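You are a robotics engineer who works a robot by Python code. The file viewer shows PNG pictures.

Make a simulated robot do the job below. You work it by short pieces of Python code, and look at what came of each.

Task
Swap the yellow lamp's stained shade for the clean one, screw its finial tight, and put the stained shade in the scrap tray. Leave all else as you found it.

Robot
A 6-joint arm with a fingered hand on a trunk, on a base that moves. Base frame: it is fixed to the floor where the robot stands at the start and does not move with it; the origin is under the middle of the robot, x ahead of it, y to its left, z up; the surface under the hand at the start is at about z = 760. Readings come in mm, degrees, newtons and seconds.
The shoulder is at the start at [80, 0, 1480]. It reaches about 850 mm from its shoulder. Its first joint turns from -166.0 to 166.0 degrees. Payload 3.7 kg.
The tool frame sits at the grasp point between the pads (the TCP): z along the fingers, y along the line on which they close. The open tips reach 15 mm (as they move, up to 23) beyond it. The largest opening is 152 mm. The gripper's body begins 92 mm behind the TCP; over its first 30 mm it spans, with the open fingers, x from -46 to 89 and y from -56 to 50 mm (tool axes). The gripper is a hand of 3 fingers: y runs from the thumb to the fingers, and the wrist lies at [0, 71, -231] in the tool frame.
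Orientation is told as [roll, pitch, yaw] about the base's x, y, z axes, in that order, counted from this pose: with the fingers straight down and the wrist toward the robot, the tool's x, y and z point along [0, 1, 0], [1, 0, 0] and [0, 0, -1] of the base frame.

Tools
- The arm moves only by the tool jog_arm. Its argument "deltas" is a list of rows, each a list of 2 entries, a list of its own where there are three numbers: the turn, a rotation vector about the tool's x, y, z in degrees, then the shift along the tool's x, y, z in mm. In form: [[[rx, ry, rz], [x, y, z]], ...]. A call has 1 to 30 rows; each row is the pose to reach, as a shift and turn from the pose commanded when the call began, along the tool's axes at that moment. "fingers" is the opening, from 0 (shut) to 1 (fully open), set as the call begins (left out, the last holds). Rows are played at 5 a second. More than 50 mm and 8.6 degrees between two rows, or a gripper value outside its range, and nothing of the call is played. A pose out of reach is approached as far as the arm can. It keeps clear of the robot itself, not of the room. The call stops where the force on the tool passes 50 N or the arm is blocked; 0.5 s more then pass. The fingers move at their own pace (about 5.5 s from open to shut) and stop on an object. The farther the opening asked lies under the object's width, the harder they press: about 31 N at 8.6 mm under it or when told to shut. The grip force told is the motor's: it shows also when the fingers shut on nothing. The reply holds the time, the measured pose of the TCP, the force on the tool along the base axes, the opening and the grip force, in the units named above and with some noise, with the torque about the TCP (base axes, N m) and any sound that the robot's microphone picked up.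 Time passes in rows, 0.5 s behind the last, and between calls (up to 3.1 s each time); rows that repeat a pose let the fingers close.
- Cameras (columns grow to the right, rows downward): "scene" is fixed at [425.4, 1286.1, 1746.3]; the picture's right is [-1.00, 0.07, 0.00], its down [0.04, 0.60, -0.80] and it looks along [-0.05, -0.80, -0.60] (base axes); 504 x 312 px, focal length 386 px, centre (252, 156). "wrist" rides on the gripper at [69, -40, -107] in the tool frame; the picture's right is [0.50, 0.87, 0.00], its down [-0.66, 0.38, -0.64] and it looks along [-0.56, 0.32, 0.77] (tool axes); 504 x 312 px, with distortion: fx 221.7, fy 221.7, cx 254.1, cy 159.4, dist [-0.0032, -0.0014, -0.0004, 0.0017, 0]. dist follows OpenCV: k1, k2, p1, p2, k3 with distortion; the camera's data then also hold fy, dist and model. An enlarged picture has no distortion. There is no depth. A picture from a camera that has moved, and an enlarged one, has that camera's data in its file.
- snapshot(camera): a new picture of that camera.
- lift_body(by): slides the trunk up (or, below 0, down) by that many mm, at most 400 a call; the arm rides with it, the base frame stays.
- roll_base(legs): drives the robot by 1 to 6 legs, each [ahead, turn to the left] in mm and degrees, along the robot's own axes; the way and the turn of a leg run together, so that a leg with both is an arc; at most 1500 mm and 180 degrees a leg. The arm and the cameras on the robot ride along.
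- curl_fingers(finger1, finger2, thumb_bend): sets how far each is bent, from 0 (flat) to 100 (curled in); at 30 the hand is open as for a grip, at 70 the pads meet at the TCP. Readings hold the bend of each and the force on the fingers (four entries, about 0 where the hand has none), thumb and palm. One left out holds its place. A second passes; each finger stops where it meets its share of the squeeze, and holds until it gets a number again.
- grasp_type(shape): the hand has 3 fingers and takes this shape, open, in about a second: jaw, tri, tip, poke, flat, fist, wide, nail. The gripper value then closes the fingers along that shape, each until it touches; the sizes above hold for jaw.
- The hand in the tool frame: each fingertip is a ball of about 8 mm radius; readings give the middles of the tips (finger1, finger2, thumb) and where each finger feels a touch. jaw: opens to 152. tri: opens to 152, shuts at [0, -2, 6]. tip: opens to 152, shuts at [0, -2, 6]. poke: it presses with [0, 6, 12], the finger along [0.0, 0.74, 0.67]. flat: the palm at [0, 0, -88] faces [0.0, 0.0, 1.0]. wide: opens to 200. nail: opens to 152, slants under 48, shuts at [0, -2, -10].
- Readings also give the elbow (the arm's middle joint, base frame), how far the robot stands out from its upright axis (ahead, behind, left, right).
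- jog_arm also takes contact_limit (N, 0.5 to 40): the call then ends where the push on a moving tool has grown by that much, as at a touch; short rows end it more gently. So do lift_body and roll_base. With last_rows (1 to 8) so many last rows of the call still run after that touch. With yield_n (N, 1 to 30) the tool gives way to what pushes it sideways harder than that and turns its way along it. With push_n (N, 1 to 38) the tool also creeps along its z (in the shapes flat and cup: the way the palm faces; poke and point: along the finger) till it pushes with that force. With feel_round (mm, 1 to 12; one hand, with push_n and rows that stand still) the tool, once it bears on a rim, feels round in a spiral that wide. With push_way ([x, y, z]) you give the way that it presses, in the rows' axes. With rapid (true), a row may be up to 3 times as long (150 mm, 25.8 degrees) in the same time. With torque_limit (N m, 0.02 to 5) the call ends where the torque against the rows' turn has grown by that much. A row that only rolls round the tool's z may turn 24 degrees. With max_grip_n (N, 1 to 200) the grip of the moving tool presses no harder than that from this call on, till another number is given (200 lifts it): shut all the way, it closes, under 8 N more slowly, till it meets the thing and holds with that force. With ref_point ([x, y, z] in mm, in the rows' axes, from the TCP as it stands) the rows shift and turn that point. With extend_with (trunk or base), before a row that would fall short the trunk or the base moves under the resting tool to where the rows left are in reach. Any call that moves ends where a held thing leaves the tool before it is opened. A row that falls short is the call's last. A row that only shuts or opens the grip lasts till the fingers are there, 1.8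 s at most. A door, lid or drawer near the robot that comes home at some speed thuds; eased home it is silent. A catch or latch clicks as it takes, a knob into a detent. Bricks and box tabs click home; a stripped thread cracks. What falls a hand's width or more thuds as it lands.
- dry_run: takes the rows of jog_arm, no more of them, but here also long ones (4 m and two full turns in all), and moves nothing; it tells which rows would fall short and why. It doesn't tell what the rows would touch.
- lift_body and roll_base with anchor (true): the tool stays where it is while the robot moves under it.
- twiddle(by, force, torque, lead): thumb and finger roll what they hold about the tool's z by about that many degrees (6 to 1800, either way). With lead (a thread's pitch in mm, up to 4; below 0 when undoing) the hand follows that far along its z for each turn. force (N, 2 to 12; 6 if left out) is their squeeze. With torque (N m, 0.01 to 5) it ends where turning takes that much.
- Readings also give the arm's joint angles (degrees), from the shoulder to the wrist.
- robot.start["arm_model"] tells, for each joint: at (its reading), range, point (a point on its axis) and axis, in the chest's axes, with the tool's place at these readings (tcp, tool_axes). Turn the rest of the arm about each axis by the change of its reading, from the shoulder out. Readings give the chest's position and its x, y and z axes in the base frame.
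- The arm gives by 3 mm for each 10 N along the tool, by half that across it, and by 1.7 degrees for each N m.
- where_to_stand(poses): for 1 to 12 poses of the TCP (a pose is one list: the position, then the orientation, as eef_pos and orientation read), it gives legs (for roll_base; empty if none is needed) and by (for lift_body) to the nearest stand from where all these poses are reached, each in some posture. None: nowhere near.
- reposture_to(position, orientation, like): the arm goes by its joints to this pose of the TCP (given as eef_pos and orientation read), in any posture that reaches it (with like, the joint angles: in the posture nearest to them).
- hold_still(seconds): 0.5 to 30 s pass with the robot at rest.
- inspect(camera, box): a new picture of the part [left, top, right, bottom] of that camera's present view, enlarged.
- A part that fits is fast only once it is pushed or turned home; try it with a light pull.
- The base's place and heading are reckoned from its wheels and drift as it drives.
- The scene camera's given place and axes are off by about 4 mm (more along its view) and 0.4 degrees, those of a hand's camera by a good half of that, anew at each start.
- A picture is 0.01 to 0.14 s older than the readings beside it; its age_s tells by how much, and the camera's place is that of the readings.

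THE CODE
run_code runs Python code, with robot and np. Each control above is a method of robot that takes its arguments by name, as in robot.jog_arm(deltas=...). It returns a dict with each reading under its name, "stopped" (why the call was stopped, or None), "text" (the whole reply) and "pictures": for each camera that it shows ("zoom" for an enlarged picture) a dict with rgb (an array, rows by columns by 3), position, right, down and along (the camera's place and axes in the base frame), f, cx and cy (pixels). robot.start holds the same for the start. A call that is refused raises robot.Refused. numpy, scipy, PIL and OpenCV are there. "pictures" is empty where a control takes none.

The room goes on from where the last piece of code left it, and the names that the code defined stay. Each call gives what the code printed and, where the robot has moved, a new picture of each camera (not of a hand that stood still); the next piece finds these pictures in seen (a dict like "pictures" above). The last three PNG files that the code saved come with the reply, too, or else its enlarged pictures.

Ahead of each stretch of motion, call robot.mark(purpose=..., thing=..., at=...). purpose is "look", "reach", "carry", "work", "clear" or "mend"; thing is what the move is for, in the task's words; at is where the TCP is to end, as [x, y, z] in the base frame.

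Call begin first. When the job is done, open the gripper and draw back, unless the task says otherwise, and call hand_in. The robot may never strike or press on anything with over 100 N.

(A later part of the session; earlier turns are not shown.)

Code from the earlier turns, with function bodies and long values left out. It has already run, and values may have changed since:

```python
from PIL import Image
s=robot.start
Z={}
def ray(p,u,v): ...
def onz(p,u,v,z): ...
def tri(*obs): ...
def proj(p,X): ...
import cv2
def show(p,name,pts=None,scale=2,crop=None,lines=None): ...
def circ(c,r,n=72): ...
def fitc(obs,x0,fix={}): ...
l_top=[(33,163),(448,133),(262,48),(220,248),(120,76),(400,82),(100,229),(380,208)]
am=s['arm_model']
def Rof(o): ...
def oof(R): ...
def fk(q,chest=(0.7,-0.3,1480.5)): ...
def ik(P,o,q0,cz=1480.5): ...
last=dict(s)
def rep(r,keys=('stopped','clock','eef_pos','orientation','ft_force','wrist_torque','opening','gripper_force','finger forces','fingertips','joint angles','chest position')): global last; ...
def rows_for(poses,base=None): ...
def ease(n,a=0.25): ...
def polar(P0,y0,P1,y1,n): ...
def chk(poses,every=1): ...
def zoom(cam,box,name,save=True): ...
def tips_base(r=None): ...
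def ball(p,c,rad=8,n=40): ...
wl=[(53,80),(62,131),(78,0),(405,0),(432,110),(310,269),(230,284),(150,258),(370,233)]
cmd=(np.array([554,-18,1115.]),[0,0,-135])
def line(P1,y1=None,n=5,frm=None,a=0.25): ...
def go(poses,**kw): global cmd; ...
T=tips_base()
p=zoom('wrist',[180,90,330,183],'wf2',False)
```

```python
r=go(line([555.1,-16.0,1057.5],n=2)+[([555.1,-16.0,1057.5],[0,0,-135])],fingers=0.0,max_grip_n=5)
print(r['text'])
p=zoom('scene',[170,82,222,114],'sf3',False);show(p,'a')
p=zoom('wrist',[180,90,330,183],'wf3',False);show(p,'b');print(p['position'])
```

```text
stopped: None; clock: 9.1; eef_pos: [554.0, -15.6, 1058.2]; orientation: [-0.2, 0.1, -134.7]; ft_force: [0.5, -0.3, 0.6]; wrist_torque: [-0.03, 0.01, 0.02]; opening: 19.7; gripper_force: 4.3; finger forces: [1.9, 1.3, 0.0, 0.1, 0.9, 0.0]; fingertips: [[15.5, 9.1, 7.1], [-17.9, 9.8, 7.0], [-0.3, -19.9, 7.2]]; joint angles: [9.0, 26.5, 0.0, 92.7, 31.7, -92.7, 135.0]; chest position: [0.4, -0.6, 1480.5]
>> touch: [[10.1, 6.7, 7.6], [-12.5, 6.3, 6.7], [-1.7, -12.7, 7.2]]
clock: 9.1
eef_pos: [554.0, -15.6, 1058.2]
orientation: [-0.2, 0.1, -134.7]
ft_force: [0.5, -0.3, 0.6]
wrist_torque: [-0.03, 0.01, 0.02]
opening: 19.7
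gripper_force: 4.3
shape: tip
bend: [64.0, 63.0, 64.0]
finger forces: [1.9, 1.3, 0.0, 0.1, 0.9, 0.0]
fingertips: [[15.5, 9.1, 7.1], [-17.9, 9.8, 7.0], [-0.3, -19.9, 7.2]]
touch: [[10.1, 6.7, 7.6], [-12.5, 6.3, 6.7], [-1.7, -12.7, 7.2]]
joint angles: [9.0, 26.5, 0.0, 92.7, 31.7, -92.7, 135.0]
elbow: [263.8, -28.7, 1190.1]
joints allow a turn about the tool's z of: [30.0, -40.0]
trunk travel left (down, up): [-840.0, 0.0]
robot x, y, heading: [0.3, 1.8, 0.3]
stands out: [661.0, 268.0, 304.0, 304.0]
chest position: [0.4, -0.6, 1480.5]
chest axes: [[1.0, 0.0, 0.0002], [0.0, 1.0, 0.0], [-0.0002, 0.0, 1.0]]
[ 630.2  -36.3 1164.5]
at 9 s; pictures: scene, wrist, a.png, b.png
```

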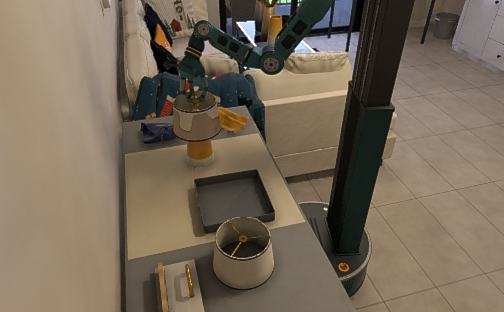

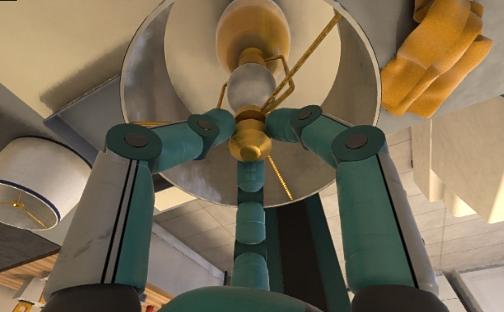

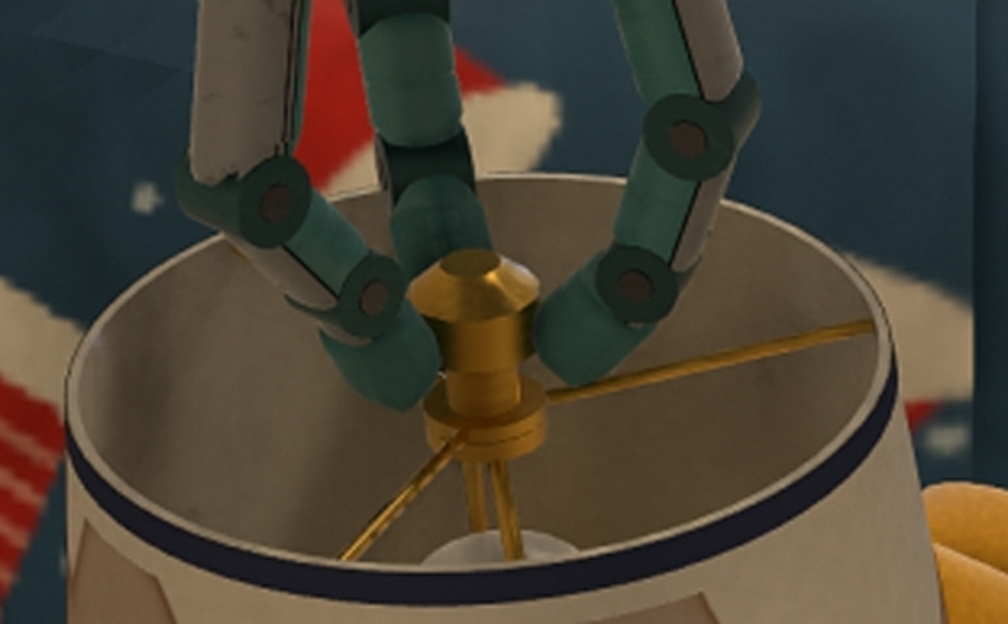

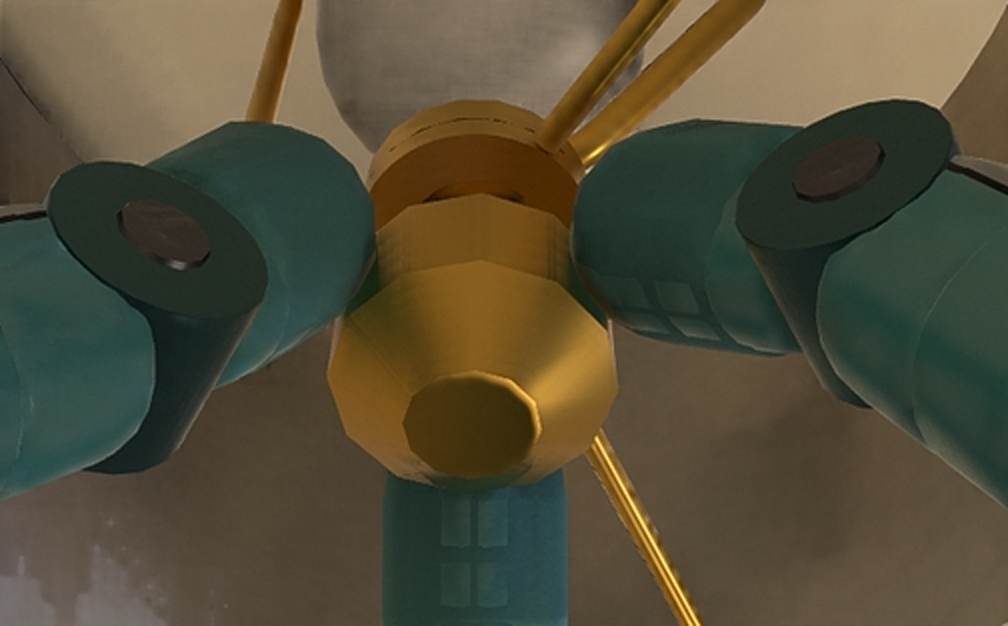

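```python
robot.mark(purpose='work',thing='finial',at=[555,-16,1060])
r=robot.twiddle(by=-360,lead=-2.0,force=6);rep(r);print(r['text'])
p=zoom('scene',[170,82,222,114],'sf4',False);show(p,'a')
p=zoom('wrist',[180,90,330,183],'wf4',False);show(p,'b');print(p['position'])
```

```text
stopped: None; clock: 72.0; eef_pos: [552.8, -15.5, 1057.3]; orientation: [0.0, -0.3, -114.5]; ft_force: [-0.7, 1.1, 0.4]; wrist_torque: [0.01, -0.02, -0.03]; opening: 29.4; gripper_force: 0.1; finger forces: [0.0, 0.0, 0.0, 0.0, 0.0, 0.0]; fingertips: [[19.7, 10.8, 6.4], [-20.2, 11.7, 6.0], [-0.1, -22.2, 6.0]]; joint angles: [10.0, 30.1, 0.0, 86.6, 39.1, -101.7, 118.0]; chest position: [0.7, -0.6, 1480.5]
clock: 72.0
eef_pos: [552.8, -15.5, 1057.3]
orientation: [0.0, -0.3, -114.5]
ft_force: [-0.7, 1.1, 0.4]
mean force: [-0.25, 0.17, -0.14]
wrist_torque: [0.01, -0.02, -0.03]
opening: 29.4
gripper_force: 0.1
shape: tip
bend: [63.0, 62.0, 62.0]
finger forces: [0.0, 0.0, 0.0, 0.0, 0.0, 0.0]
fingertips: [[19.7, 10.8, 6.4], [-20.2, 11.7, 6.0], [-0.1, -22.2, 6.0]]
joint angles: [10.0, 30.1, 0.0, 86.6, 39.1, -101.7, 118.0]
elbow: [279.3, -35.9, 1203.2]
trunk travel left (down, up): [-840.0, 0.0]
robot x, y, heading: [0.3, 1.8, 0.3]
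stands out: [663.0, 268.0, 304.0, 304.0]
chest position: [0.7, -0.6, 1480.5]
chest axes: [[1.0, 0.0, 0.0], [0.0, 1.0, 0.0], [0.0, 0.0, 1.0]]
fingers rolled: -260.0
strokes: 9
[ 632.3   -7.5 1164.3]
at 72 s; pictures: scene, wrist, a.png, b.png
```

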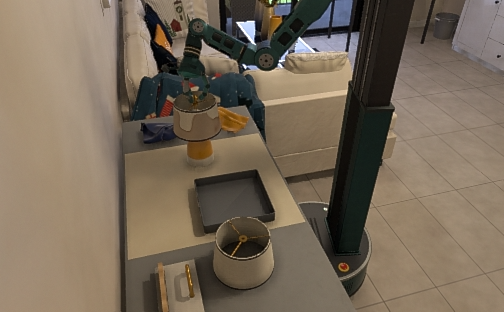

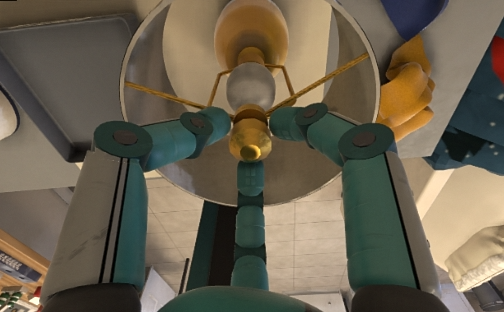

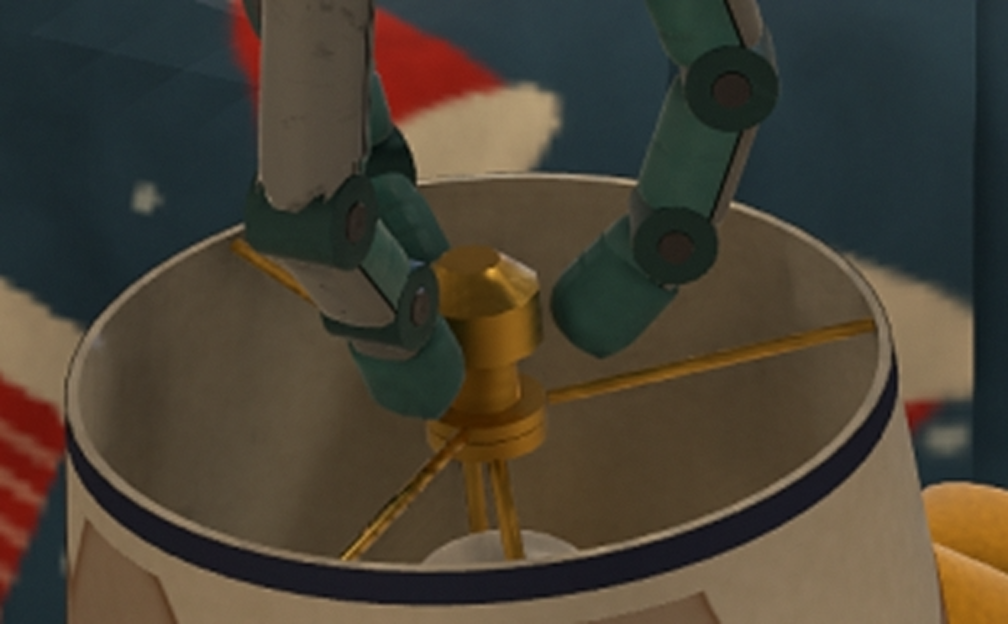

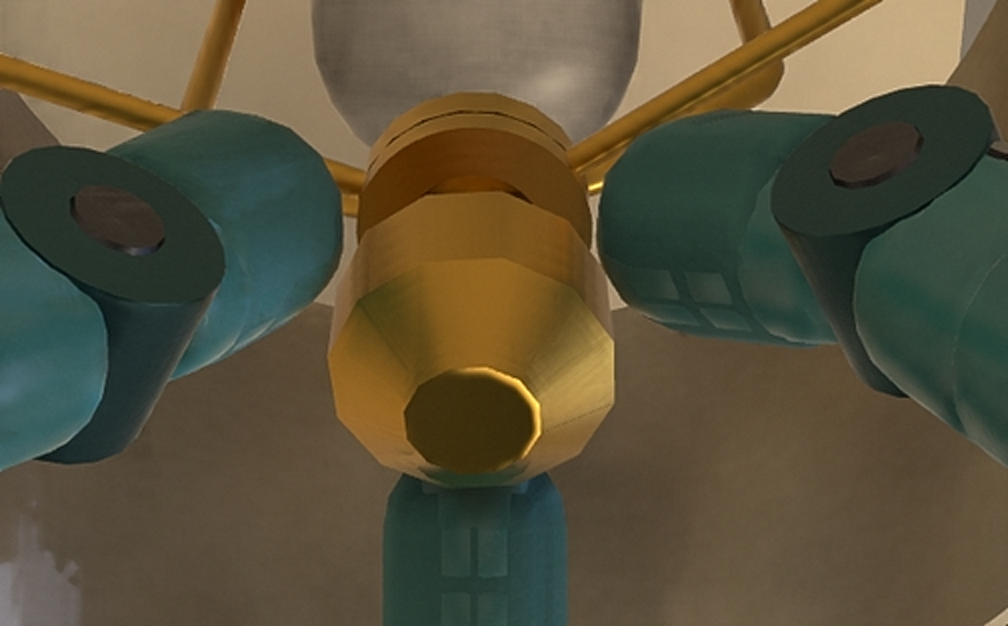

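```python
def crop(p,b,sc=8):
    im=np.asarray(p['rgb']).astype(np.uint8)[b[1]:b[3],b[0]:b[2]]
    return cv2.resize(im,None,fx=sc,fy=sc,interpolation=cv2.INTER_CUBIC)
Image.fromarray(np.hstack([crop(Z[n],[200,115,280,235],6) for n in ('sf3','sf4')])).save('a.png')
def topedge(p,cols=(232,243),rows=(112,135)):
    im=np.asarray(p['rgb']).astype(float);g=(im[...,0]-im[...,2])[rows[0]:rows[1],cols[0]:cols[1]].mean(1)
    return g
for n in ('sf2','sf3','sf4'): print(n,topedge(Z[n]))
for dx in (0,20,30,40,60):
    q=np.array(last['joint angles']);ok=[]
    for y in range(-180,181,10):
        q,e=ik([554+dx,-16,1058],[0,0,y],q)
        if e<.5: ok.append(y)
    print(dx,ok)
```

```text
sf2 [-10.3 -10.6 -10.7 -10.6 -10.6 -10.1 -10.1 -10.1  -9.8  -9.5  -5.6   4.5
  21.5  37.1  44.8  46.5  46.5  46.5  46.3  46.5  46.1  45.4  45.4]
sf3 [-10.1 -10.3 -10.3 -10.2  -9.8  -9.7  -9.2  -9.5  -9.5  -8.5  -4.5   5.8
  23.   38.7  46.8  49.3  48.9  48.1  47.6  47.5  47.4  47.1  47. ]
sf4 [34.2 33.6 33.4 33.4 33.3 33.3 33.3 32.6 33.3 36.7 45.4 55.5 62.8 65.9
 66.4 65.8 66.3 66.2 65.9 65.7 65.4 66.5 67.8]
0 [-170, -160, -150, -140, -130, -120, -110, -100, -90]
20 [-170, -160, -150, -140, -130, -120, -110, -100, -90]
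30 [-170, -160, -150, -140, -130, -120, -110, -100, -90, -80, -10, 0, 10]
40 [-170, -160, -150, -140, -130, -120, -110, -100, -90, -80, 30]
60 [-170, -160, -150, -140, -130, -120, -110, -100, -90, -80, -70, -60]
at 72 s; pictures: a.png
```

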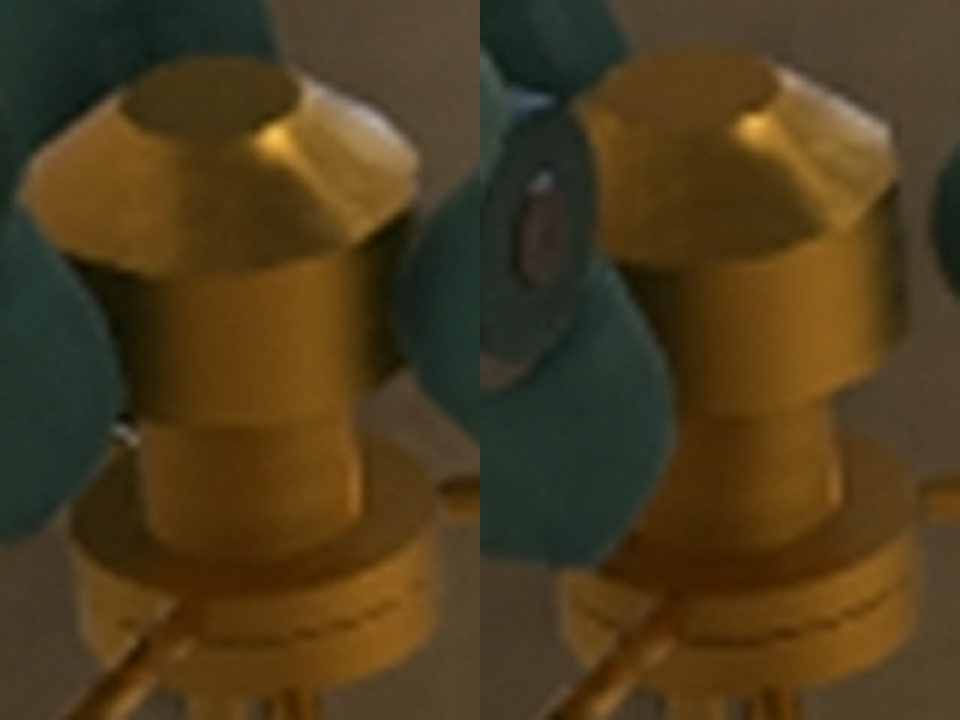

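```python
r=robot.twiddle(by=-1200,lead=-1.0,force=6);print(r['text']);last=r
p=zoom('scene',[170,82,222,114],'sf5',False);show(p,'a')
p=zoom('wrist',[180,90,330,183],'wf5',False);show(p,'b');print(p['position'])
```

```text
clock: 135.2
eef_pos: [552.6, -15.9, 1056.9]
orientation: [0.7, -0.4, -114.6]
ft_force: [-1.2, 0.0, -0.4]
mean force: [-0.24, -0.06, 0.05]
wrist_torque: [-0.04, -0.01, 0.02]
opening: 30.8
gripper_force: 0.1
shape: tip
bend: [62.0, 62.0, 62.0]
finger forces: [0.0, 0.0, 0.1, 0.0, 0.0, 0.1]
fingertips: [[21.1, 12.1, 6.0], [-21.2, 10.6, 6.0], [0.2, -24.9, 6.5]]
joint angles: [9.9, 29.5, 0.0, 87.7, 38.9, -101.5, 117.7]
elbow: [274.6, -36.4, 1199.8]
trunk travel left (down, up): [-840.0, 0.0]
robot x, y, heading: [0.3, 1.8, 0.3]
stands out: [660.0, 268.0, 304.0, 304.0]
chest position: [0.7, -0.6, 1480.5]
chest axes: [[1.0, 0.0, 0.0], [0.0, 1.0, 0.0], [0.0, 0.0, 1.0]]
fingers rolled: -280.0
strokes: 9
[ 630.6   -5.1 1165. ]
at 135 s; pictures: scene, wrist, a.png, b.png
```

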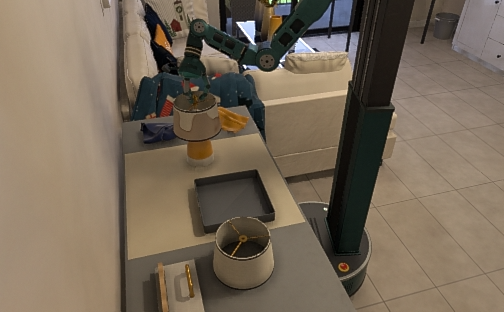

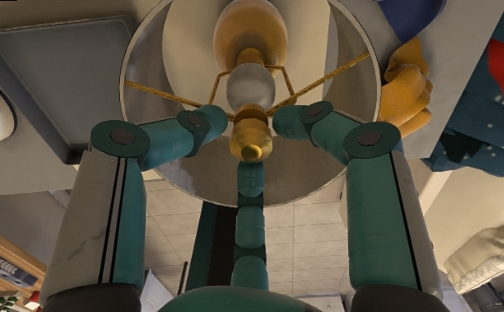

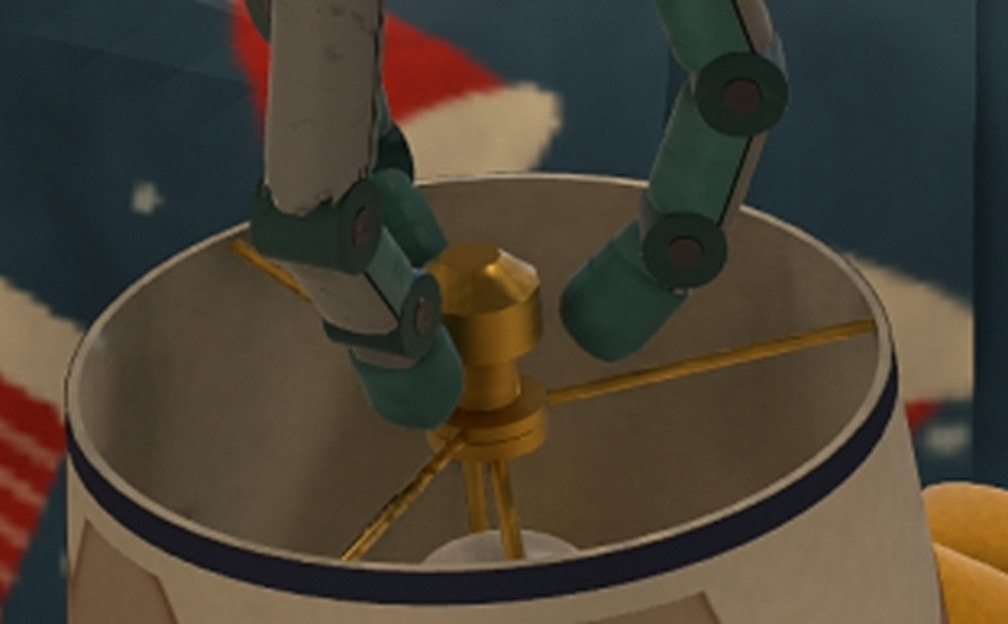

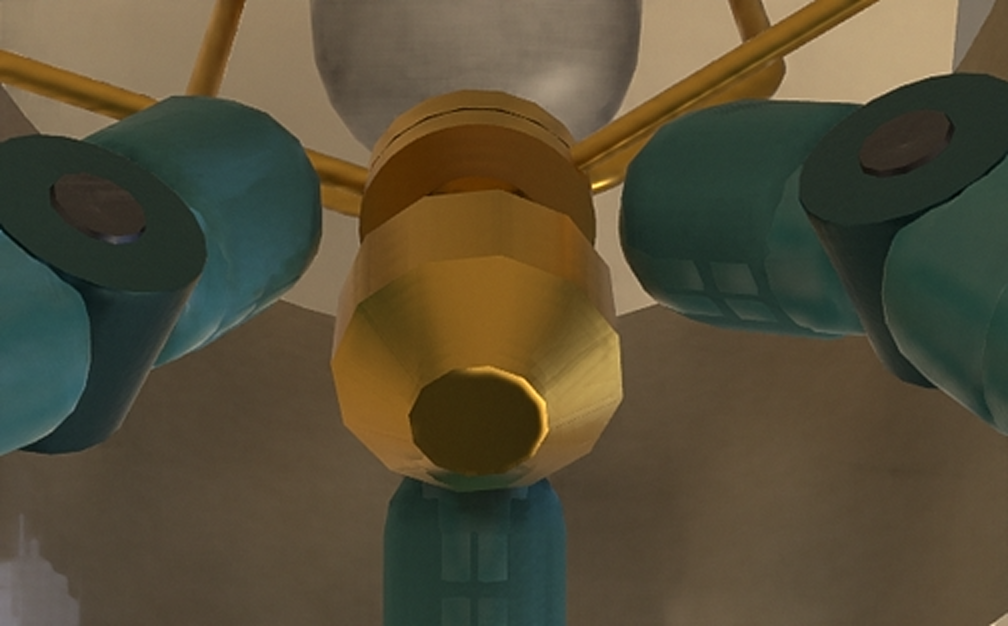

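```python
np.set_printoptions(precision=2,suppress=True)
def Rcam(p): 
    M=np.array([p['right'],p['down'],p['along']]).T
    u,_,vt=np.linalg.svd(M);return u@vt
Rt0=np.array(am['tool_axes']).T
w0=s['pictures']['wrist']
Rct=Rt0.T@Rcam(w0); tct=Rt0.T@(w0['position']-(np.array(am['tcp'])+[0,0,1480]))
print(Rct,tct)
def tcp(p=None):
    p=p or robot.snapshot(camera='wrist')['pictures']['wrist']
    R=Rcam(p)@Rct.T
    return p['position']-R@tct,oof(R)
for n in ('wf','wf2','wf3','wf4','wf5'): print(n,tcp(Z[n]))
P,R,_=fk(last['joint angles'],(0,0,1480));print(P,oof(R))
Image.fromarray(np.hstack([crop(Z[n],[200,115,280,235],5) for n in ('sf3','sf4','sf5')])).save('a.png')
print(topedge(Z['sf5']))
```

```text
[[ 0.5  -0.66 -0.56]
 [ 0.87  0.38  0.32]
 [-0.   -0.64  0.77]] [  69.54  -40.07 -107.19]
wf (array([ 552.93,  -18.29, 1114.16]), array([  -0.17,    0.23, -134.88]))
wf2 (array([ 551.18,  -15.62, 1055.22]), array([  -0.18,    0.15, -134.78]))
wf3 (array([ 552.53,  -15.52, 1057.42]), array([  -0.16,    0.12, -134.68]))
wf4 (array([ 552.24,  -15.53, 1057.27]), array([   0.03,   -0.27, -114.56]))
wf5 (array([ 551.77,  -14.06, 1057.13]), array([   0.79,   -0.38, -114.44]))
[ 552.49  -15.25 1057.8 ] [   0.85   -0.3  -114.44]
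[33.91 33.27 33.27 33.   32.82 32.55 32.18 34.18 41.82 53.27 62.18 65.73
 66.09 65.64 65.45 65.82 65.82 66.18 65.73 66.   66.55 68.64 70.  ]
at 135 s; pictures: a.png
```

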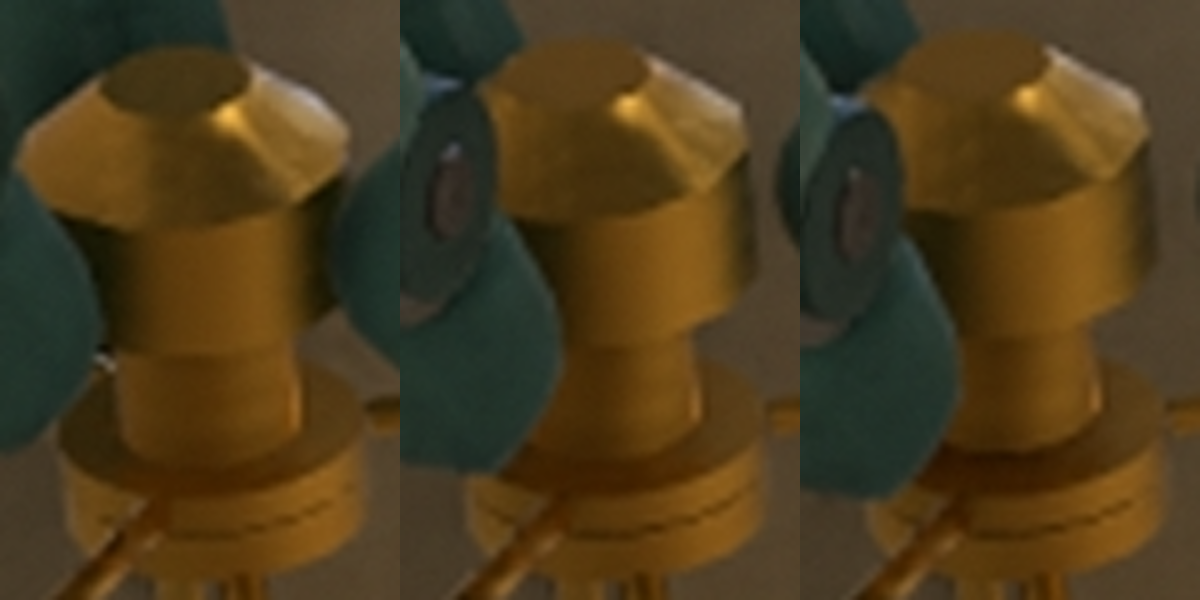

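```python
AX=np.array([552.0,-14.8])
def sync():
    global cmd
    P,o=tcp();cmd=(P,list(o));return cmd
def seg(P1,o1,n,frm=None,a=0.25):
    P0,o0=frm or cmd
    return [(np.array(P0)+(np.array(P1,float)-P0)*t,list(np.array(o0)+(np.array(o1,float)-o0)*t)) for t in ease(n,a)]
def brief(r):
    P,o=tcp()
    print('t',r['clock'],'tcp',P,o,'F',r.get('mean force',r['ft_force']),'T',r['wrist_torque'],'open',r['opening'],'grip',r['gripper_force'],r['finger forces'],'touch',r.get('touch'),'stop',r['stopped'],[ (k,r[k]) for k in r if 'sound' in k or 'heard' in k])
def mv(poses,**kw):
    global cmd,last
    r=robot.jog_arm(deltas=rows_for(poses,cmd),**kw);last=r;brief(r)
    if r['stopped']: sync()
    else: cmd=(np.array(poses[-1][0],float),list(poses[-1][1]))
    return r
zf=1060.3
sync()
r=mv(seg([*AX,zf],[0,0,-163],4))
P=np.r_[AX,zf+1.0]
pp=[cmd]+seg(P,[0,0,-93],7)
r=mv(pp+[pp[-1]]*2,fingers=0.0,max_grip_n=8)
print(r['text'])
p=zoom('scene',[170,82,222,114],'sf6',False);show(p,'a')
p=zoom('wrist',[180,90,330,183],'wf6',False);show(p,'b')
```

```text
t 136.4 tcp [ 551.71  -16.77 1060.8 ] [  -0.09    0.03 -163.06] F [-0.1, 0.0, 0.1] T [0.03, 0.02, 0.0] open 31.2 grip 0.0 [0.0, 0.0, 0.0, 0.0, 0.1, 0.0] touch None stop None []
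t 139.4 tcp [ 551.81  -14.56 1060.21] [  0.27   0.25 -93.13] F [-0.55, 0.16, 0.38] T [-0.01, -0.01, -0.01] open 19.9 grip 7.9 [7.2, 7.5, 0.0, 0.0, 8.2, 0.0] touch [[11.6, 7.5, 5.4], [-10.6, 6.7, 5.8], [0.3, -12.8, 5.9]] stop None []
clock: 139.4
eef_pos: [552.6, -15.1, 1060.1]
orientation: [0.2, 0.2, -93.2]
ft_force: [-1.7, 0.4, -0.5]
mean force: [-0.55, 0.16, 0.38]
wrist_torque: [-0.01, -0.01, -0.01]
opening: 19.9
gripper_force: 7.9
shape: tip
bend: [64.0, 65.0, 65.0]
finger forces: [7.2, 7.5, 0.0, 0.0, 8.2, 0.0]
fingertips: [[16.2, 9.4, 6.2], [-16.0, 8.8, 6.1], [0.0, -17.6, 5.9]]
touch: [[11.6, 7.5, 5.4], [-10.6, 6.7, 5.8], [0.3, -12.8, 5.9]]
joint angles: [10.5, 34.4, 0.0, 79.2, 43.9, -112.3, 100.4]
elbow: [295.3, -40.5, 1215.9]
joints allow a turn about the tool's z of: [80.0, 0.0]
trunk travel left (down, up): [-840.0, 0.0]
robot x, y, heading: [0.3, 1.8, 0.3]
stands out: [650.0, 268.0, 304.0, 304.0]
chest position: [1.0, -0.6, 1480.4]
chest axes: [[1.0, 0.0, -0.0002], [0.0, 1.0, 0.0], [0.0002, 0.0, 1.0]]
at 139 s; pictures: scene, wrist, a.png, b.png
```

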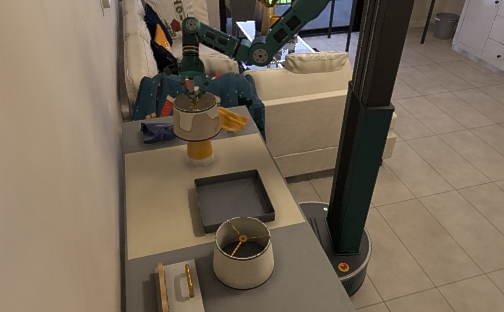

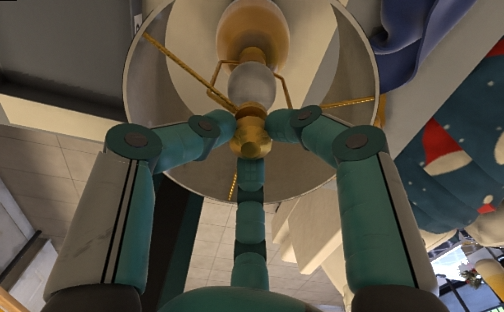

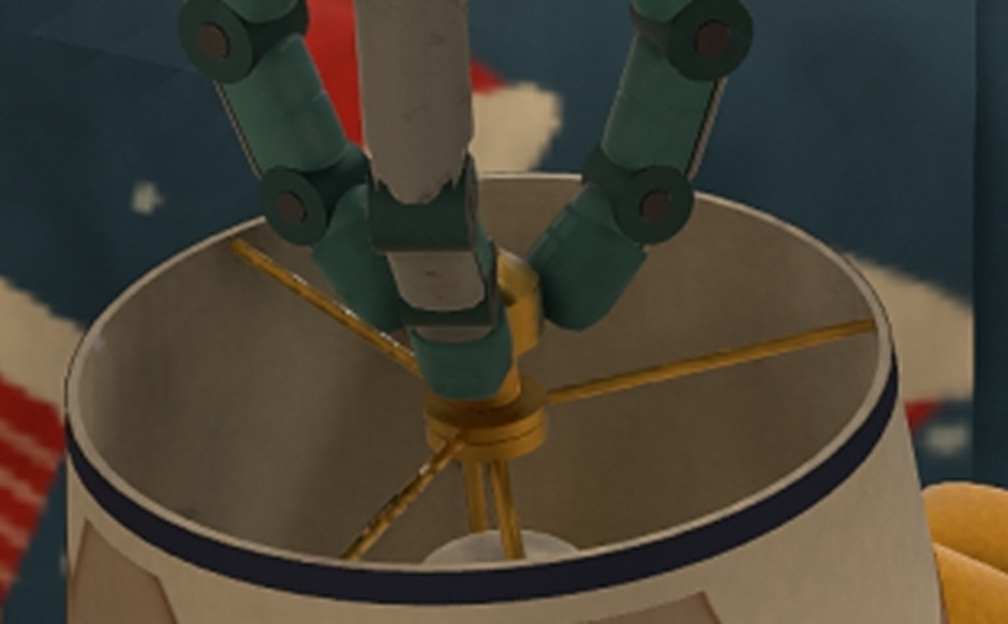

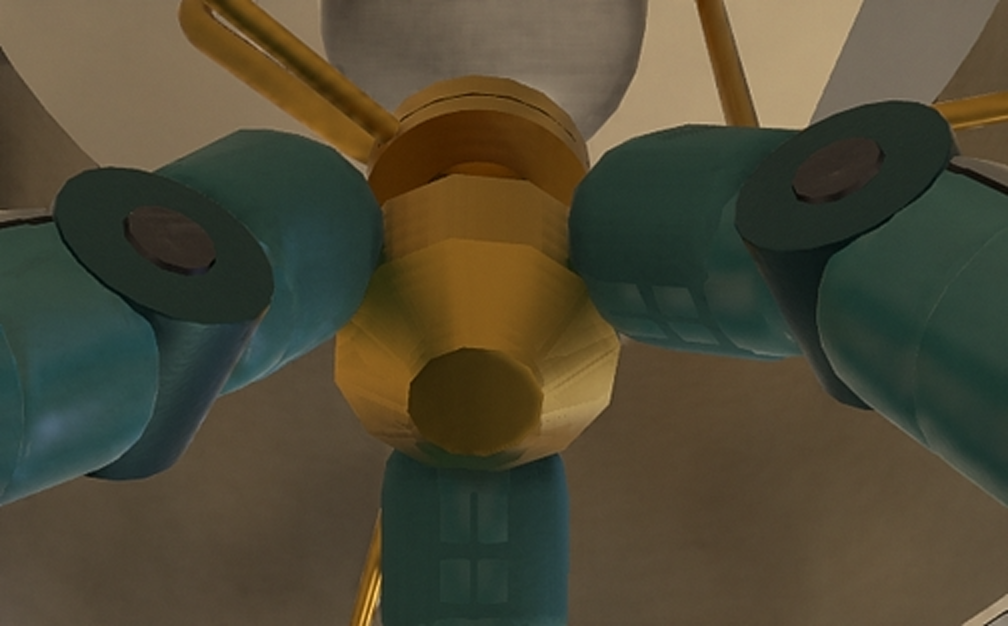

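```python
pz=(cmd[0]+[0,0,2.0],cmd[1])
r=mv([pz]*3)
p=zoom('wrist',[180,90,330,183],'wf7',False);show(p,'b')
```

```text
t 140.0 tcp [ 551.81  -14.52 1060.63] [  0.19   0.22 -93.2 ] F [-1.07, 0.1, -3.57] T [0.01, 0.04, -0.02] open 19.8 grip 8.0 [6.7, 7.1, 0.1, 0.0, 7.7, 0.0] touch [[11.1, 7.1, 6.4], [-10.8, 7.0, 6.1], [1.5, -13.3, 6.0]] stop None []
at 140 s; pictures: scene, wrist, b.png
```

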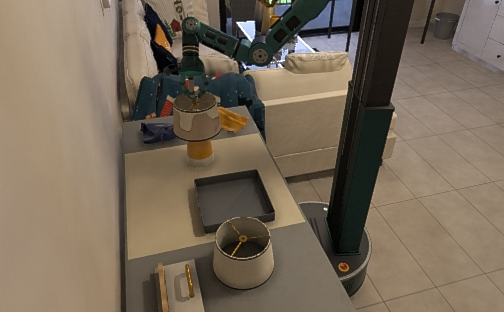

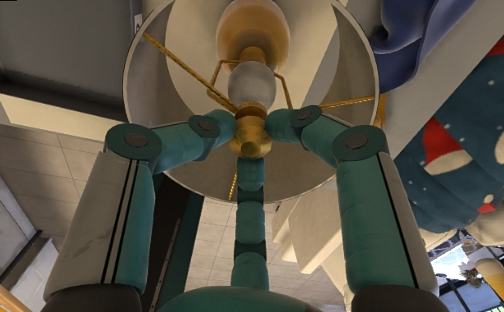

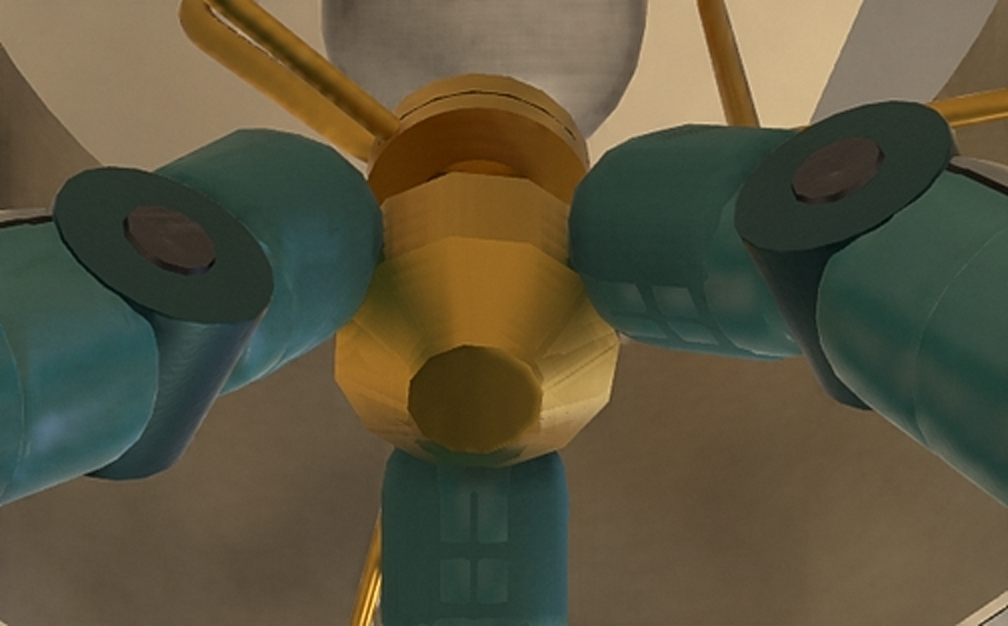

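```python
nst=1
def undo_stroke():
    global zf,nst
    zf+=0.19;nst+=1
    r=mv([cmd]+seg([AX[0],AX[1]+1.2,zf-0.3],[0,0,-163],5),fingers=0.22)
    if r['stopped']: return 'stop'
    pp=[cmd]+seg(np.r_[AX,zf+1.0],[0,0,-93],7)
    e=(np.r_[AX,zf+2.6],[0,0,-93])
    r=mv(pp[:-1]+[e]*3,fingers=0.0,max_grip_n=8)
    if r['stopped']: return 'stop'
    if r['mean force'][2]>-1.3: return 'free?'
    if np.linalg.norm(r['mean force'])>7: return 'high'
for i in range(6):
    res=undo_stroke()
    if res: break
print(res,nst)
p=zoom('scene',[170,82,222,114],'sf8',False);show(p,'a')
p=zoom('wrist',[180,90,330,183],'wf8',False);show(p,'b')
```

```text
t 142.9 tcp [ 550.05  -13.83 1059.49] [  -0.28    0.39 -163.26] F [0.2, 0.1, -0.1] T [0.01, -0.01, 0.0] open 32.9 grip 0.0 [0.0, 0.0, 0.0, 0.0, 0.1, 0.0] touch None stop None []
t 145.7 tcp [ 550.27  -17.72 1061.02] [  0.01   0.12 -93.02] F [-1.73, 0.59, -5.87] T [0.02, -0.03, -0.01] open 20.4 grip 7.5 [7.1, 6.7, 0.0, 0.0, 7.4, 0.0] touch [[12.2, 6.0, 6.7], [-9.5, 6.0, 6.7], [0.3, -12.9, 5.7]] stop None []
t 148.6 tcp [ 552.52  -12.04 1061.31] [  -0.36    0.2  -163.31] F [-0.9, -0.4, 0.3] T [0.0, 0.0, -0.02] open 32.3 grip 0.1 [0.1, 0.0, 0.0, 0.0, 0.1, 0.0] touch None stop None []
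t 151.3 tcp [ 552.01  -14.76 1062.11] [  0.09   0.42 -92.78] F [-2.26, 1.32, -3.12] T [-0.02, 0.0, -0.02] open 20.1 grip 8.0 [6.7, 7.0, 0.0, 0.2, 7.2, 0.0] touch [[13.2, 7.4, 5.9], [-9.8, 7.1, 5.7], [-0.9, -12.4, 6.6]] stop None []
t 154.3 tcp [ 552.96  -13.38 1059.98] [  -0.21    0.12 -162.9 ] F [-0.6, -0.1, -1.2] T [-0.02, 0.02, 0.01] open 34.2 grip 0.0 [0.0, 0.0, 0.0, 0.1, 0.0, 0.1] touch None stop None []
t 157.1 tcp [ 551.29  -13.93 1061.25] [  0.03   0.04 -92.73] F [-1.87, -1.73, -2.23] T [-0.05, -0.02, -0.03] open 22.5 grip 8.0 [7.3, 6.8, 0.0, 0.0, 5.2, 0.0] touch [[12.0, 5.4, 6.4], [-11.5, 5.9, 5.6], [-0.3, -13.1, 6.2]] stop None []
t 160.3 tcp [ 551.98  -14.32 1060.06] [   0.22    0.27 -163.03] F [0.1, -0.2, -1.4] T [-0.02, -0.02, -0.02] open 32.2 grip 0.0 [0.0, 0.1, 0.0, 0.0, 0.0, 0.1] touch None stop None []
t 163.1 tcp [ 551.57  -15.62 1062.39] [ -0.04  -0.04 -93.17] F [-1.97, -0.48, -7.81] T [0.01, 0.01, -0.04] open 21.1 grip 8.3 [6.2, 6.4, 0.0, 0.1, 5.0, 0.1] touch [[10.6, 7.9, 5.9], [-10.4, 6.5, 6.0], [-0.7, -12.8, 5.8]] stop None []
high 5
at 163 s; pictures: scene, wrist, a.png, b.png
```

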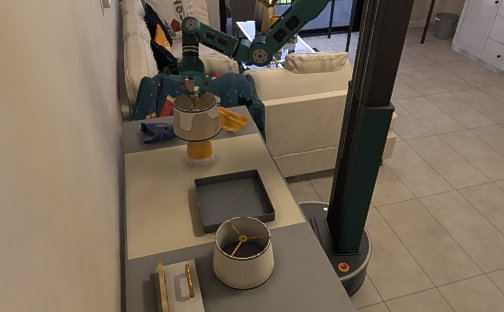

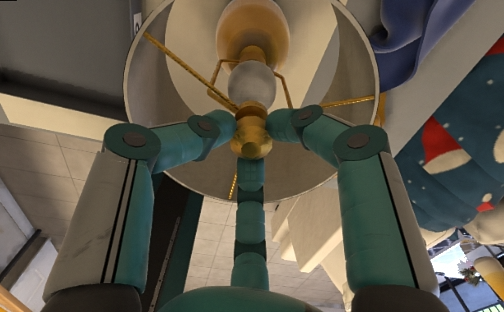

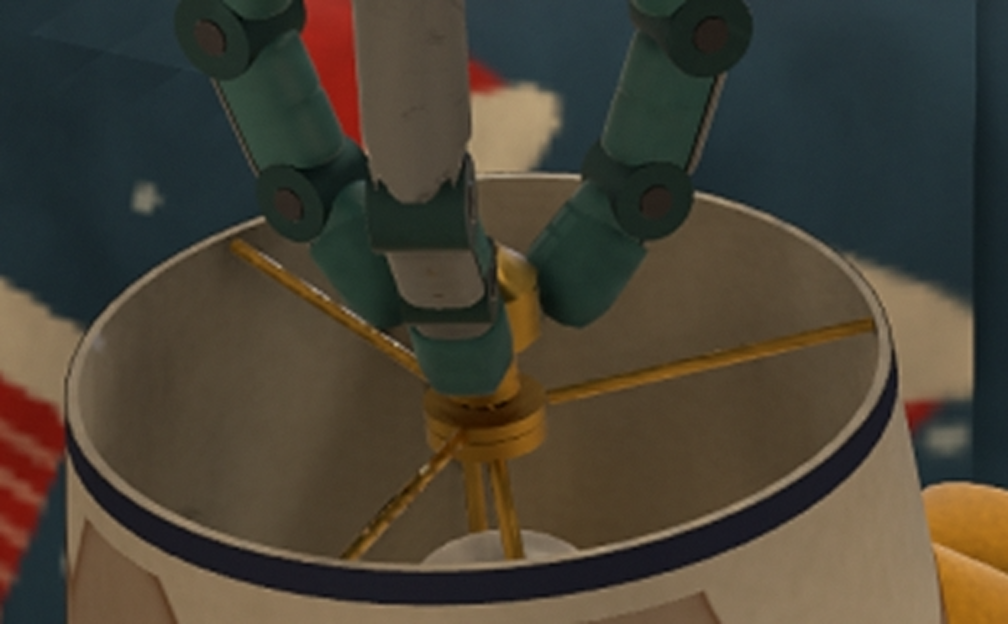

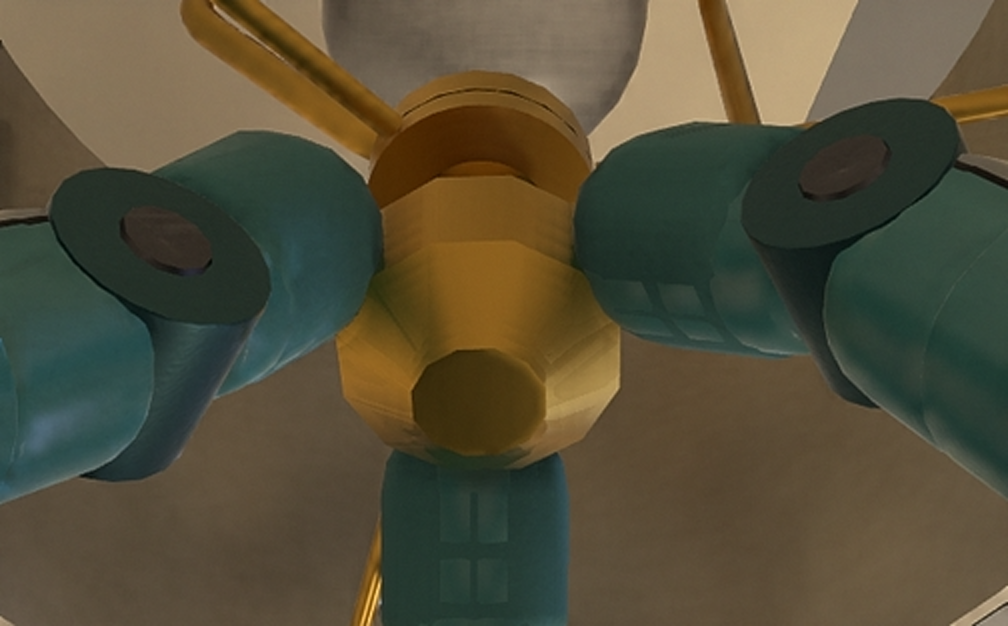

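```python
def undo_stroke():
    global zf,nst
    zf+=0.19;nst+=1
    r=mv([cmd]+seg([AX[0],AX[1]+0.5,zf-0.1],[0,0,-163],5),fingers=0.22)
    if r['stopped']: return 'stop'
    pp=[cmd]+seg(np.r_[AX+[-0.4,0],zf+0.9],[0,0,-93],7)
    e=(np.r_[AX+[-0.4,0],zf+2.2],[0,0,-93])
    r=mv(pp[:-1]+[e]*3,fingers=0.0,max_grip_n=8)
    if r['stopped']: return 'stop'
    if r['mean force'][2]>-1.3: return 'free?'
    if np.linalg.norm(r['mean force'])>8: return 'high'
for i in range(6):
    res=undo_stroke()
    if res: break
print(res,nst)
p=zoom('scene',[170,82,222,114],'sf8',False);show(p,'a')
p=zoom('wrist',[180,90,330,183],'wf8',False);show(p,'b')
```

```text
t 166.9 tcp [ 551.48  -13.75 1062.41] [  -0.1     0.33 -163.09] F [0.2, -0.1, -0.1] T [0.02, -0.03, 0.0] open 32.5 grip 0.2 [0.0, 0.0, 0.0, 0.0, 0.1, 0.0] touch None stop None []
t 169.6 tcp [ 551.98  -14.75 1061.93] [  0.19  -0.06 -92.72] F [-0.35, 0.8, -2.19] T [0.0, -0.02, -0.05] open 23.1 grip 7.6 [6.5, 6.4, 0.0, 0.1, 5.8, 0.0] touch [[10.7, 7.3, 4.7], [-10.9, 5.8, 6.3], [-0.7, -13.3, 5.3]] stop None []
t 171.9 tcp [ 553.05  -15.65 1061.68] [  -0.18    0.23 -163.3 ] F [0.6, 0.5, 0.1] T [0.0, 0.02, -0.03] open 34.5 grip 0.1 [0.1, 0.1, 0.0, 0.1, 0.0, 0.1] touch None stop None []
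t 174.8 tcp [ 551.26  -15.01 1060.53] [ -0.13  -0.08 -92.92] F [0.98, 0.41, -3.31] T [0.02, -0.03, -0.02] open 23.8 grip 8.4 [6.9, 5.9, 0.1, 0.0, 5.7, 0.0] touch [[11.1, 6.7, 5.7], [-11.2, 7.3, 6.1], [0.4, -12.2, 4.7]] stop None []
t 177.0 tcp [ 552.32  -15.37 1062.83] [  -0.08    0.4  -162.99] F [0.0, 0.6, -0.3] T [0.0, 0.01, -0.01] open 33.5 grip 0.2 [0.0, 0.0, 0.1, 0.0, 0.1, 0.0] touch None stop None []
t 180.0 tcp [ 552.13  -13.44 1061.86] [  0.09   0.21 -92.71] F [-1.92, 1.05, -2.44] T [0.0, 0.02, -0.04] open 22.9 grip 8.4 [6.1, 6.2, 0.0, 0.1, 7.1, 0.1] touch [[11.9, 7.4, 5.1], [-9.9, 6.7, 5.9], [0.9, -12.3, 6.0]] stop None []
t 182.5 tcp [ 552.76  -13.82 1062.19] [  -0.38    0.41 -163.29] F [0.0, 0.7, -0.5] T [-0.02, -0.01, -0.01] open 34.3 grip 0.1 [0.1, 0.2, 0.1, 0.0, 0.0, 0.1] touch None stop None []
t 185.4 tcp [ 550.4   -14.37 1062.81] [ -0.07   0.27 -93.23] F [-0.62, 1.88, -3.3] T [0.01, 0.01, -0.02] open 22.5 grip 8.6 [5.8, 6.5, 0.0, 0.1, 6.9, 0.0] touch [[12.7, 7.5, 4.2], [-10.4, 7.8, 5.9], [0.5, -12.3, 6.0]] stop None []
t 188.3 tcp [ 553.26  -14.02 1062.38] [   0.03    0.13 -163.37] F [0.5, -0.7, 0.4] T [-0.01, 0.0, 0.03] open 33.2 grip 0.1 [0.1, 0.1, 0.1, 0.0, 0.1, 0.1] touch None stop None []
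t 191.1 tcp [ 551.72  -14.61 1061.15] [  0.2    0.16 -93.06] F [-0.88, 1.68, -3.06] T [0.01, 0.01, -0.01] open 22.5 grip 8.3 [6.5, 6.9, 0.0, 0.1, 6.6, 0.0] touch [[12.3, 6.2, 6.2], [-11.3, 7.1, 6.2], [-0.5, -12.1, 5.7]] stop None []
t 193.6 tcp [ 553.56  -15.65 1062.34] [  -0.29    0.19 -163.34] F [0.0, -0.6, 0.2] T [-0.03, 0.07, -0.04] open 32.3 grip 0.1 [0.0, 0.1, 0.1, 0.1, 0.0, 0.0] touch None stop None []
t 196.3 tcp [ 551.74  -14.88 1062.66] [  0.02   0.18 -93.12] F [-0.86, 0.43, -2.54] T [0.06, 0.01, 0.0] open 21.9 grip 8.1 [6.1, 7.0, 0.0, 0.1, 6.0, 0.0] touch [[10.5, 6.5, 5.2], [-11.1, 6.6, 6.2], [-0.5, -12.5, 6.0]] stop None []
None 11
at 196 s; pictures: scene, wrist, a.png, b.png
```

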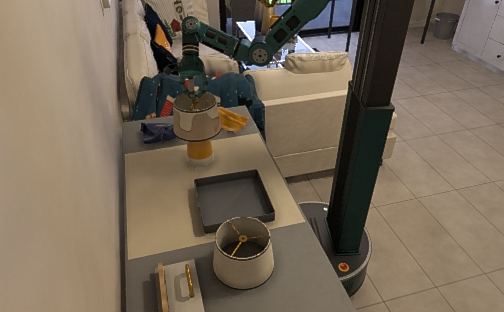

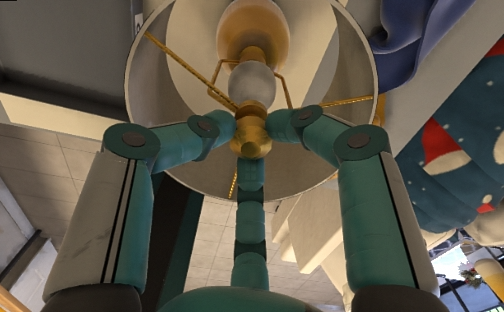

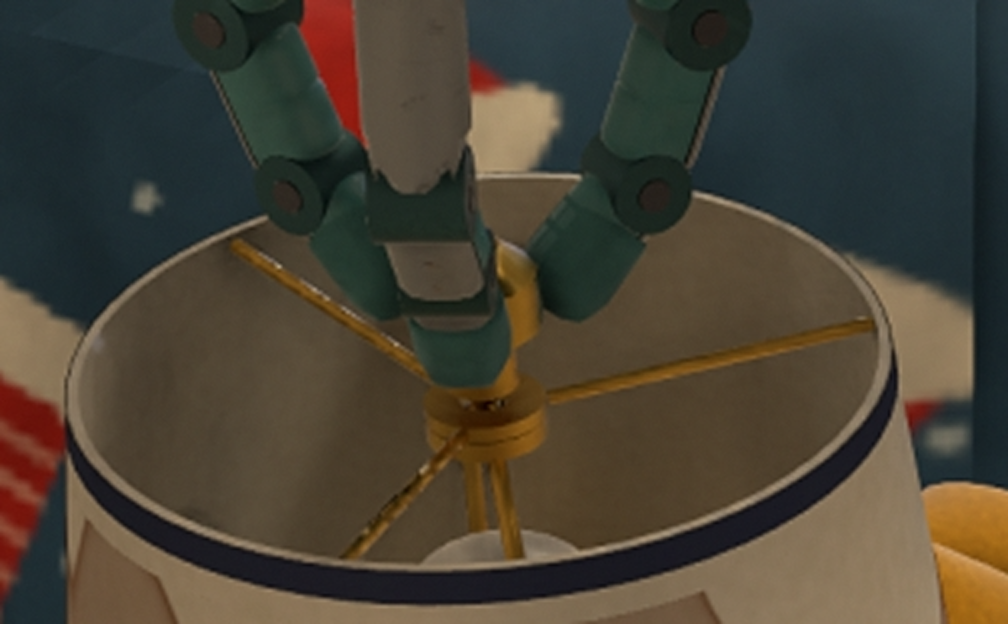

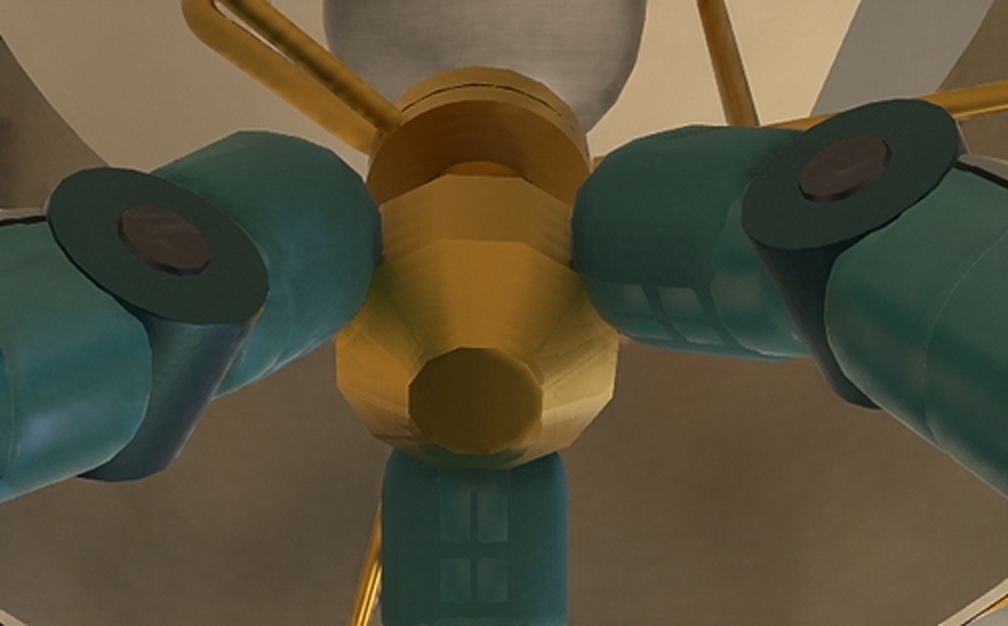

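```python
for i in range(8):
    res=undo_stroke()
    if res: break
print(res,nst)
p=zoom('scene',[170,82,222,114],'sf9',False);show(p,'a')
p=zoom('wrist',[180,90,330,183],'wf9',False);show(p,'b')
```

```text
t 198.8 tcp [ 553.28  -15.23 1062.57] [   0.16    0.08 -163.41] F [-0.3, 0.0, 0.4] T [0.01, 0.03, -0.04] open 32.4 grip 0.0 [0.0, 0.0, 0.0, 0.0, 0.0, 0.1] touch None stop None []
t 201.7 tcp [ 552.74  -15.19 1062.9 ] [  0.18   0.01 -93.07] F [2.06, 1.55, -3.42] T [-0.01, -0.04, -0.02] open 22.0 grip 8.4 [6.3, 5.4, 0.0, 0.1, 6.0, 0.0] touch [[10.8, 7.6, 5.7], [-12.1, 6.7, 6.0], [-1.2, -12.0, 5.9]] stop None []
t 205.2 tcp [ 553.46  -15.77 1063.28] [  -0.21    0.27 -162.83] F [-1.3, -1.0, -0.1] T [-0.01, -0.01, -0.03] open 33.1 grip 0.1 [0.1, 0.0, 0.0, 0.0, 0.0, 0.0] touch None stop None []
t 207.9 tcp [ 553.36  -15.7  1062.29] [ -0.    -0.1  -92.97] F [-0.51, 0.67, -2.68] T [0.0, -0.04, 0.0] open 21.6 grip 8.2 [6.9, 6.7, 0.0, 0.0, 6.0, 0.1] touch [[11.0, 6.9, 5.9], [-12.1, 6.7, 5.5], [-1.4, -12.4, 6.4]] stop None []
t 210.4 tcp [ 553.6   -13.64 1063.19] [  -0.09    0.49 -163.33] F [-0.5, 0.2, 0.4] T [0.02, -0.02, -0.02] open 34.4 grip 0.0 [0.0, 0.0, 0.0, 0.0, 0.1, 0.0] touch None stop None []
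t 213.4 tcp [ 552.34  -15.57 1065.23] [  0.3    0.04 -92.97] F [-0.34, 0.1, -0.5] T [0.01, -0.01, 0.01] open 22.9 grip 8.0 [7.5, 6.8, 0.0, 0.1, 6.2, 0.0] touch [[12.1, 6.3, 5.3], [-11.0, 6.8, 5.8], [-0.1, -11.8, 6.5]] stop None []
free? 14
at 213 s; pictures: scene, wrist, a.png, b.png
```

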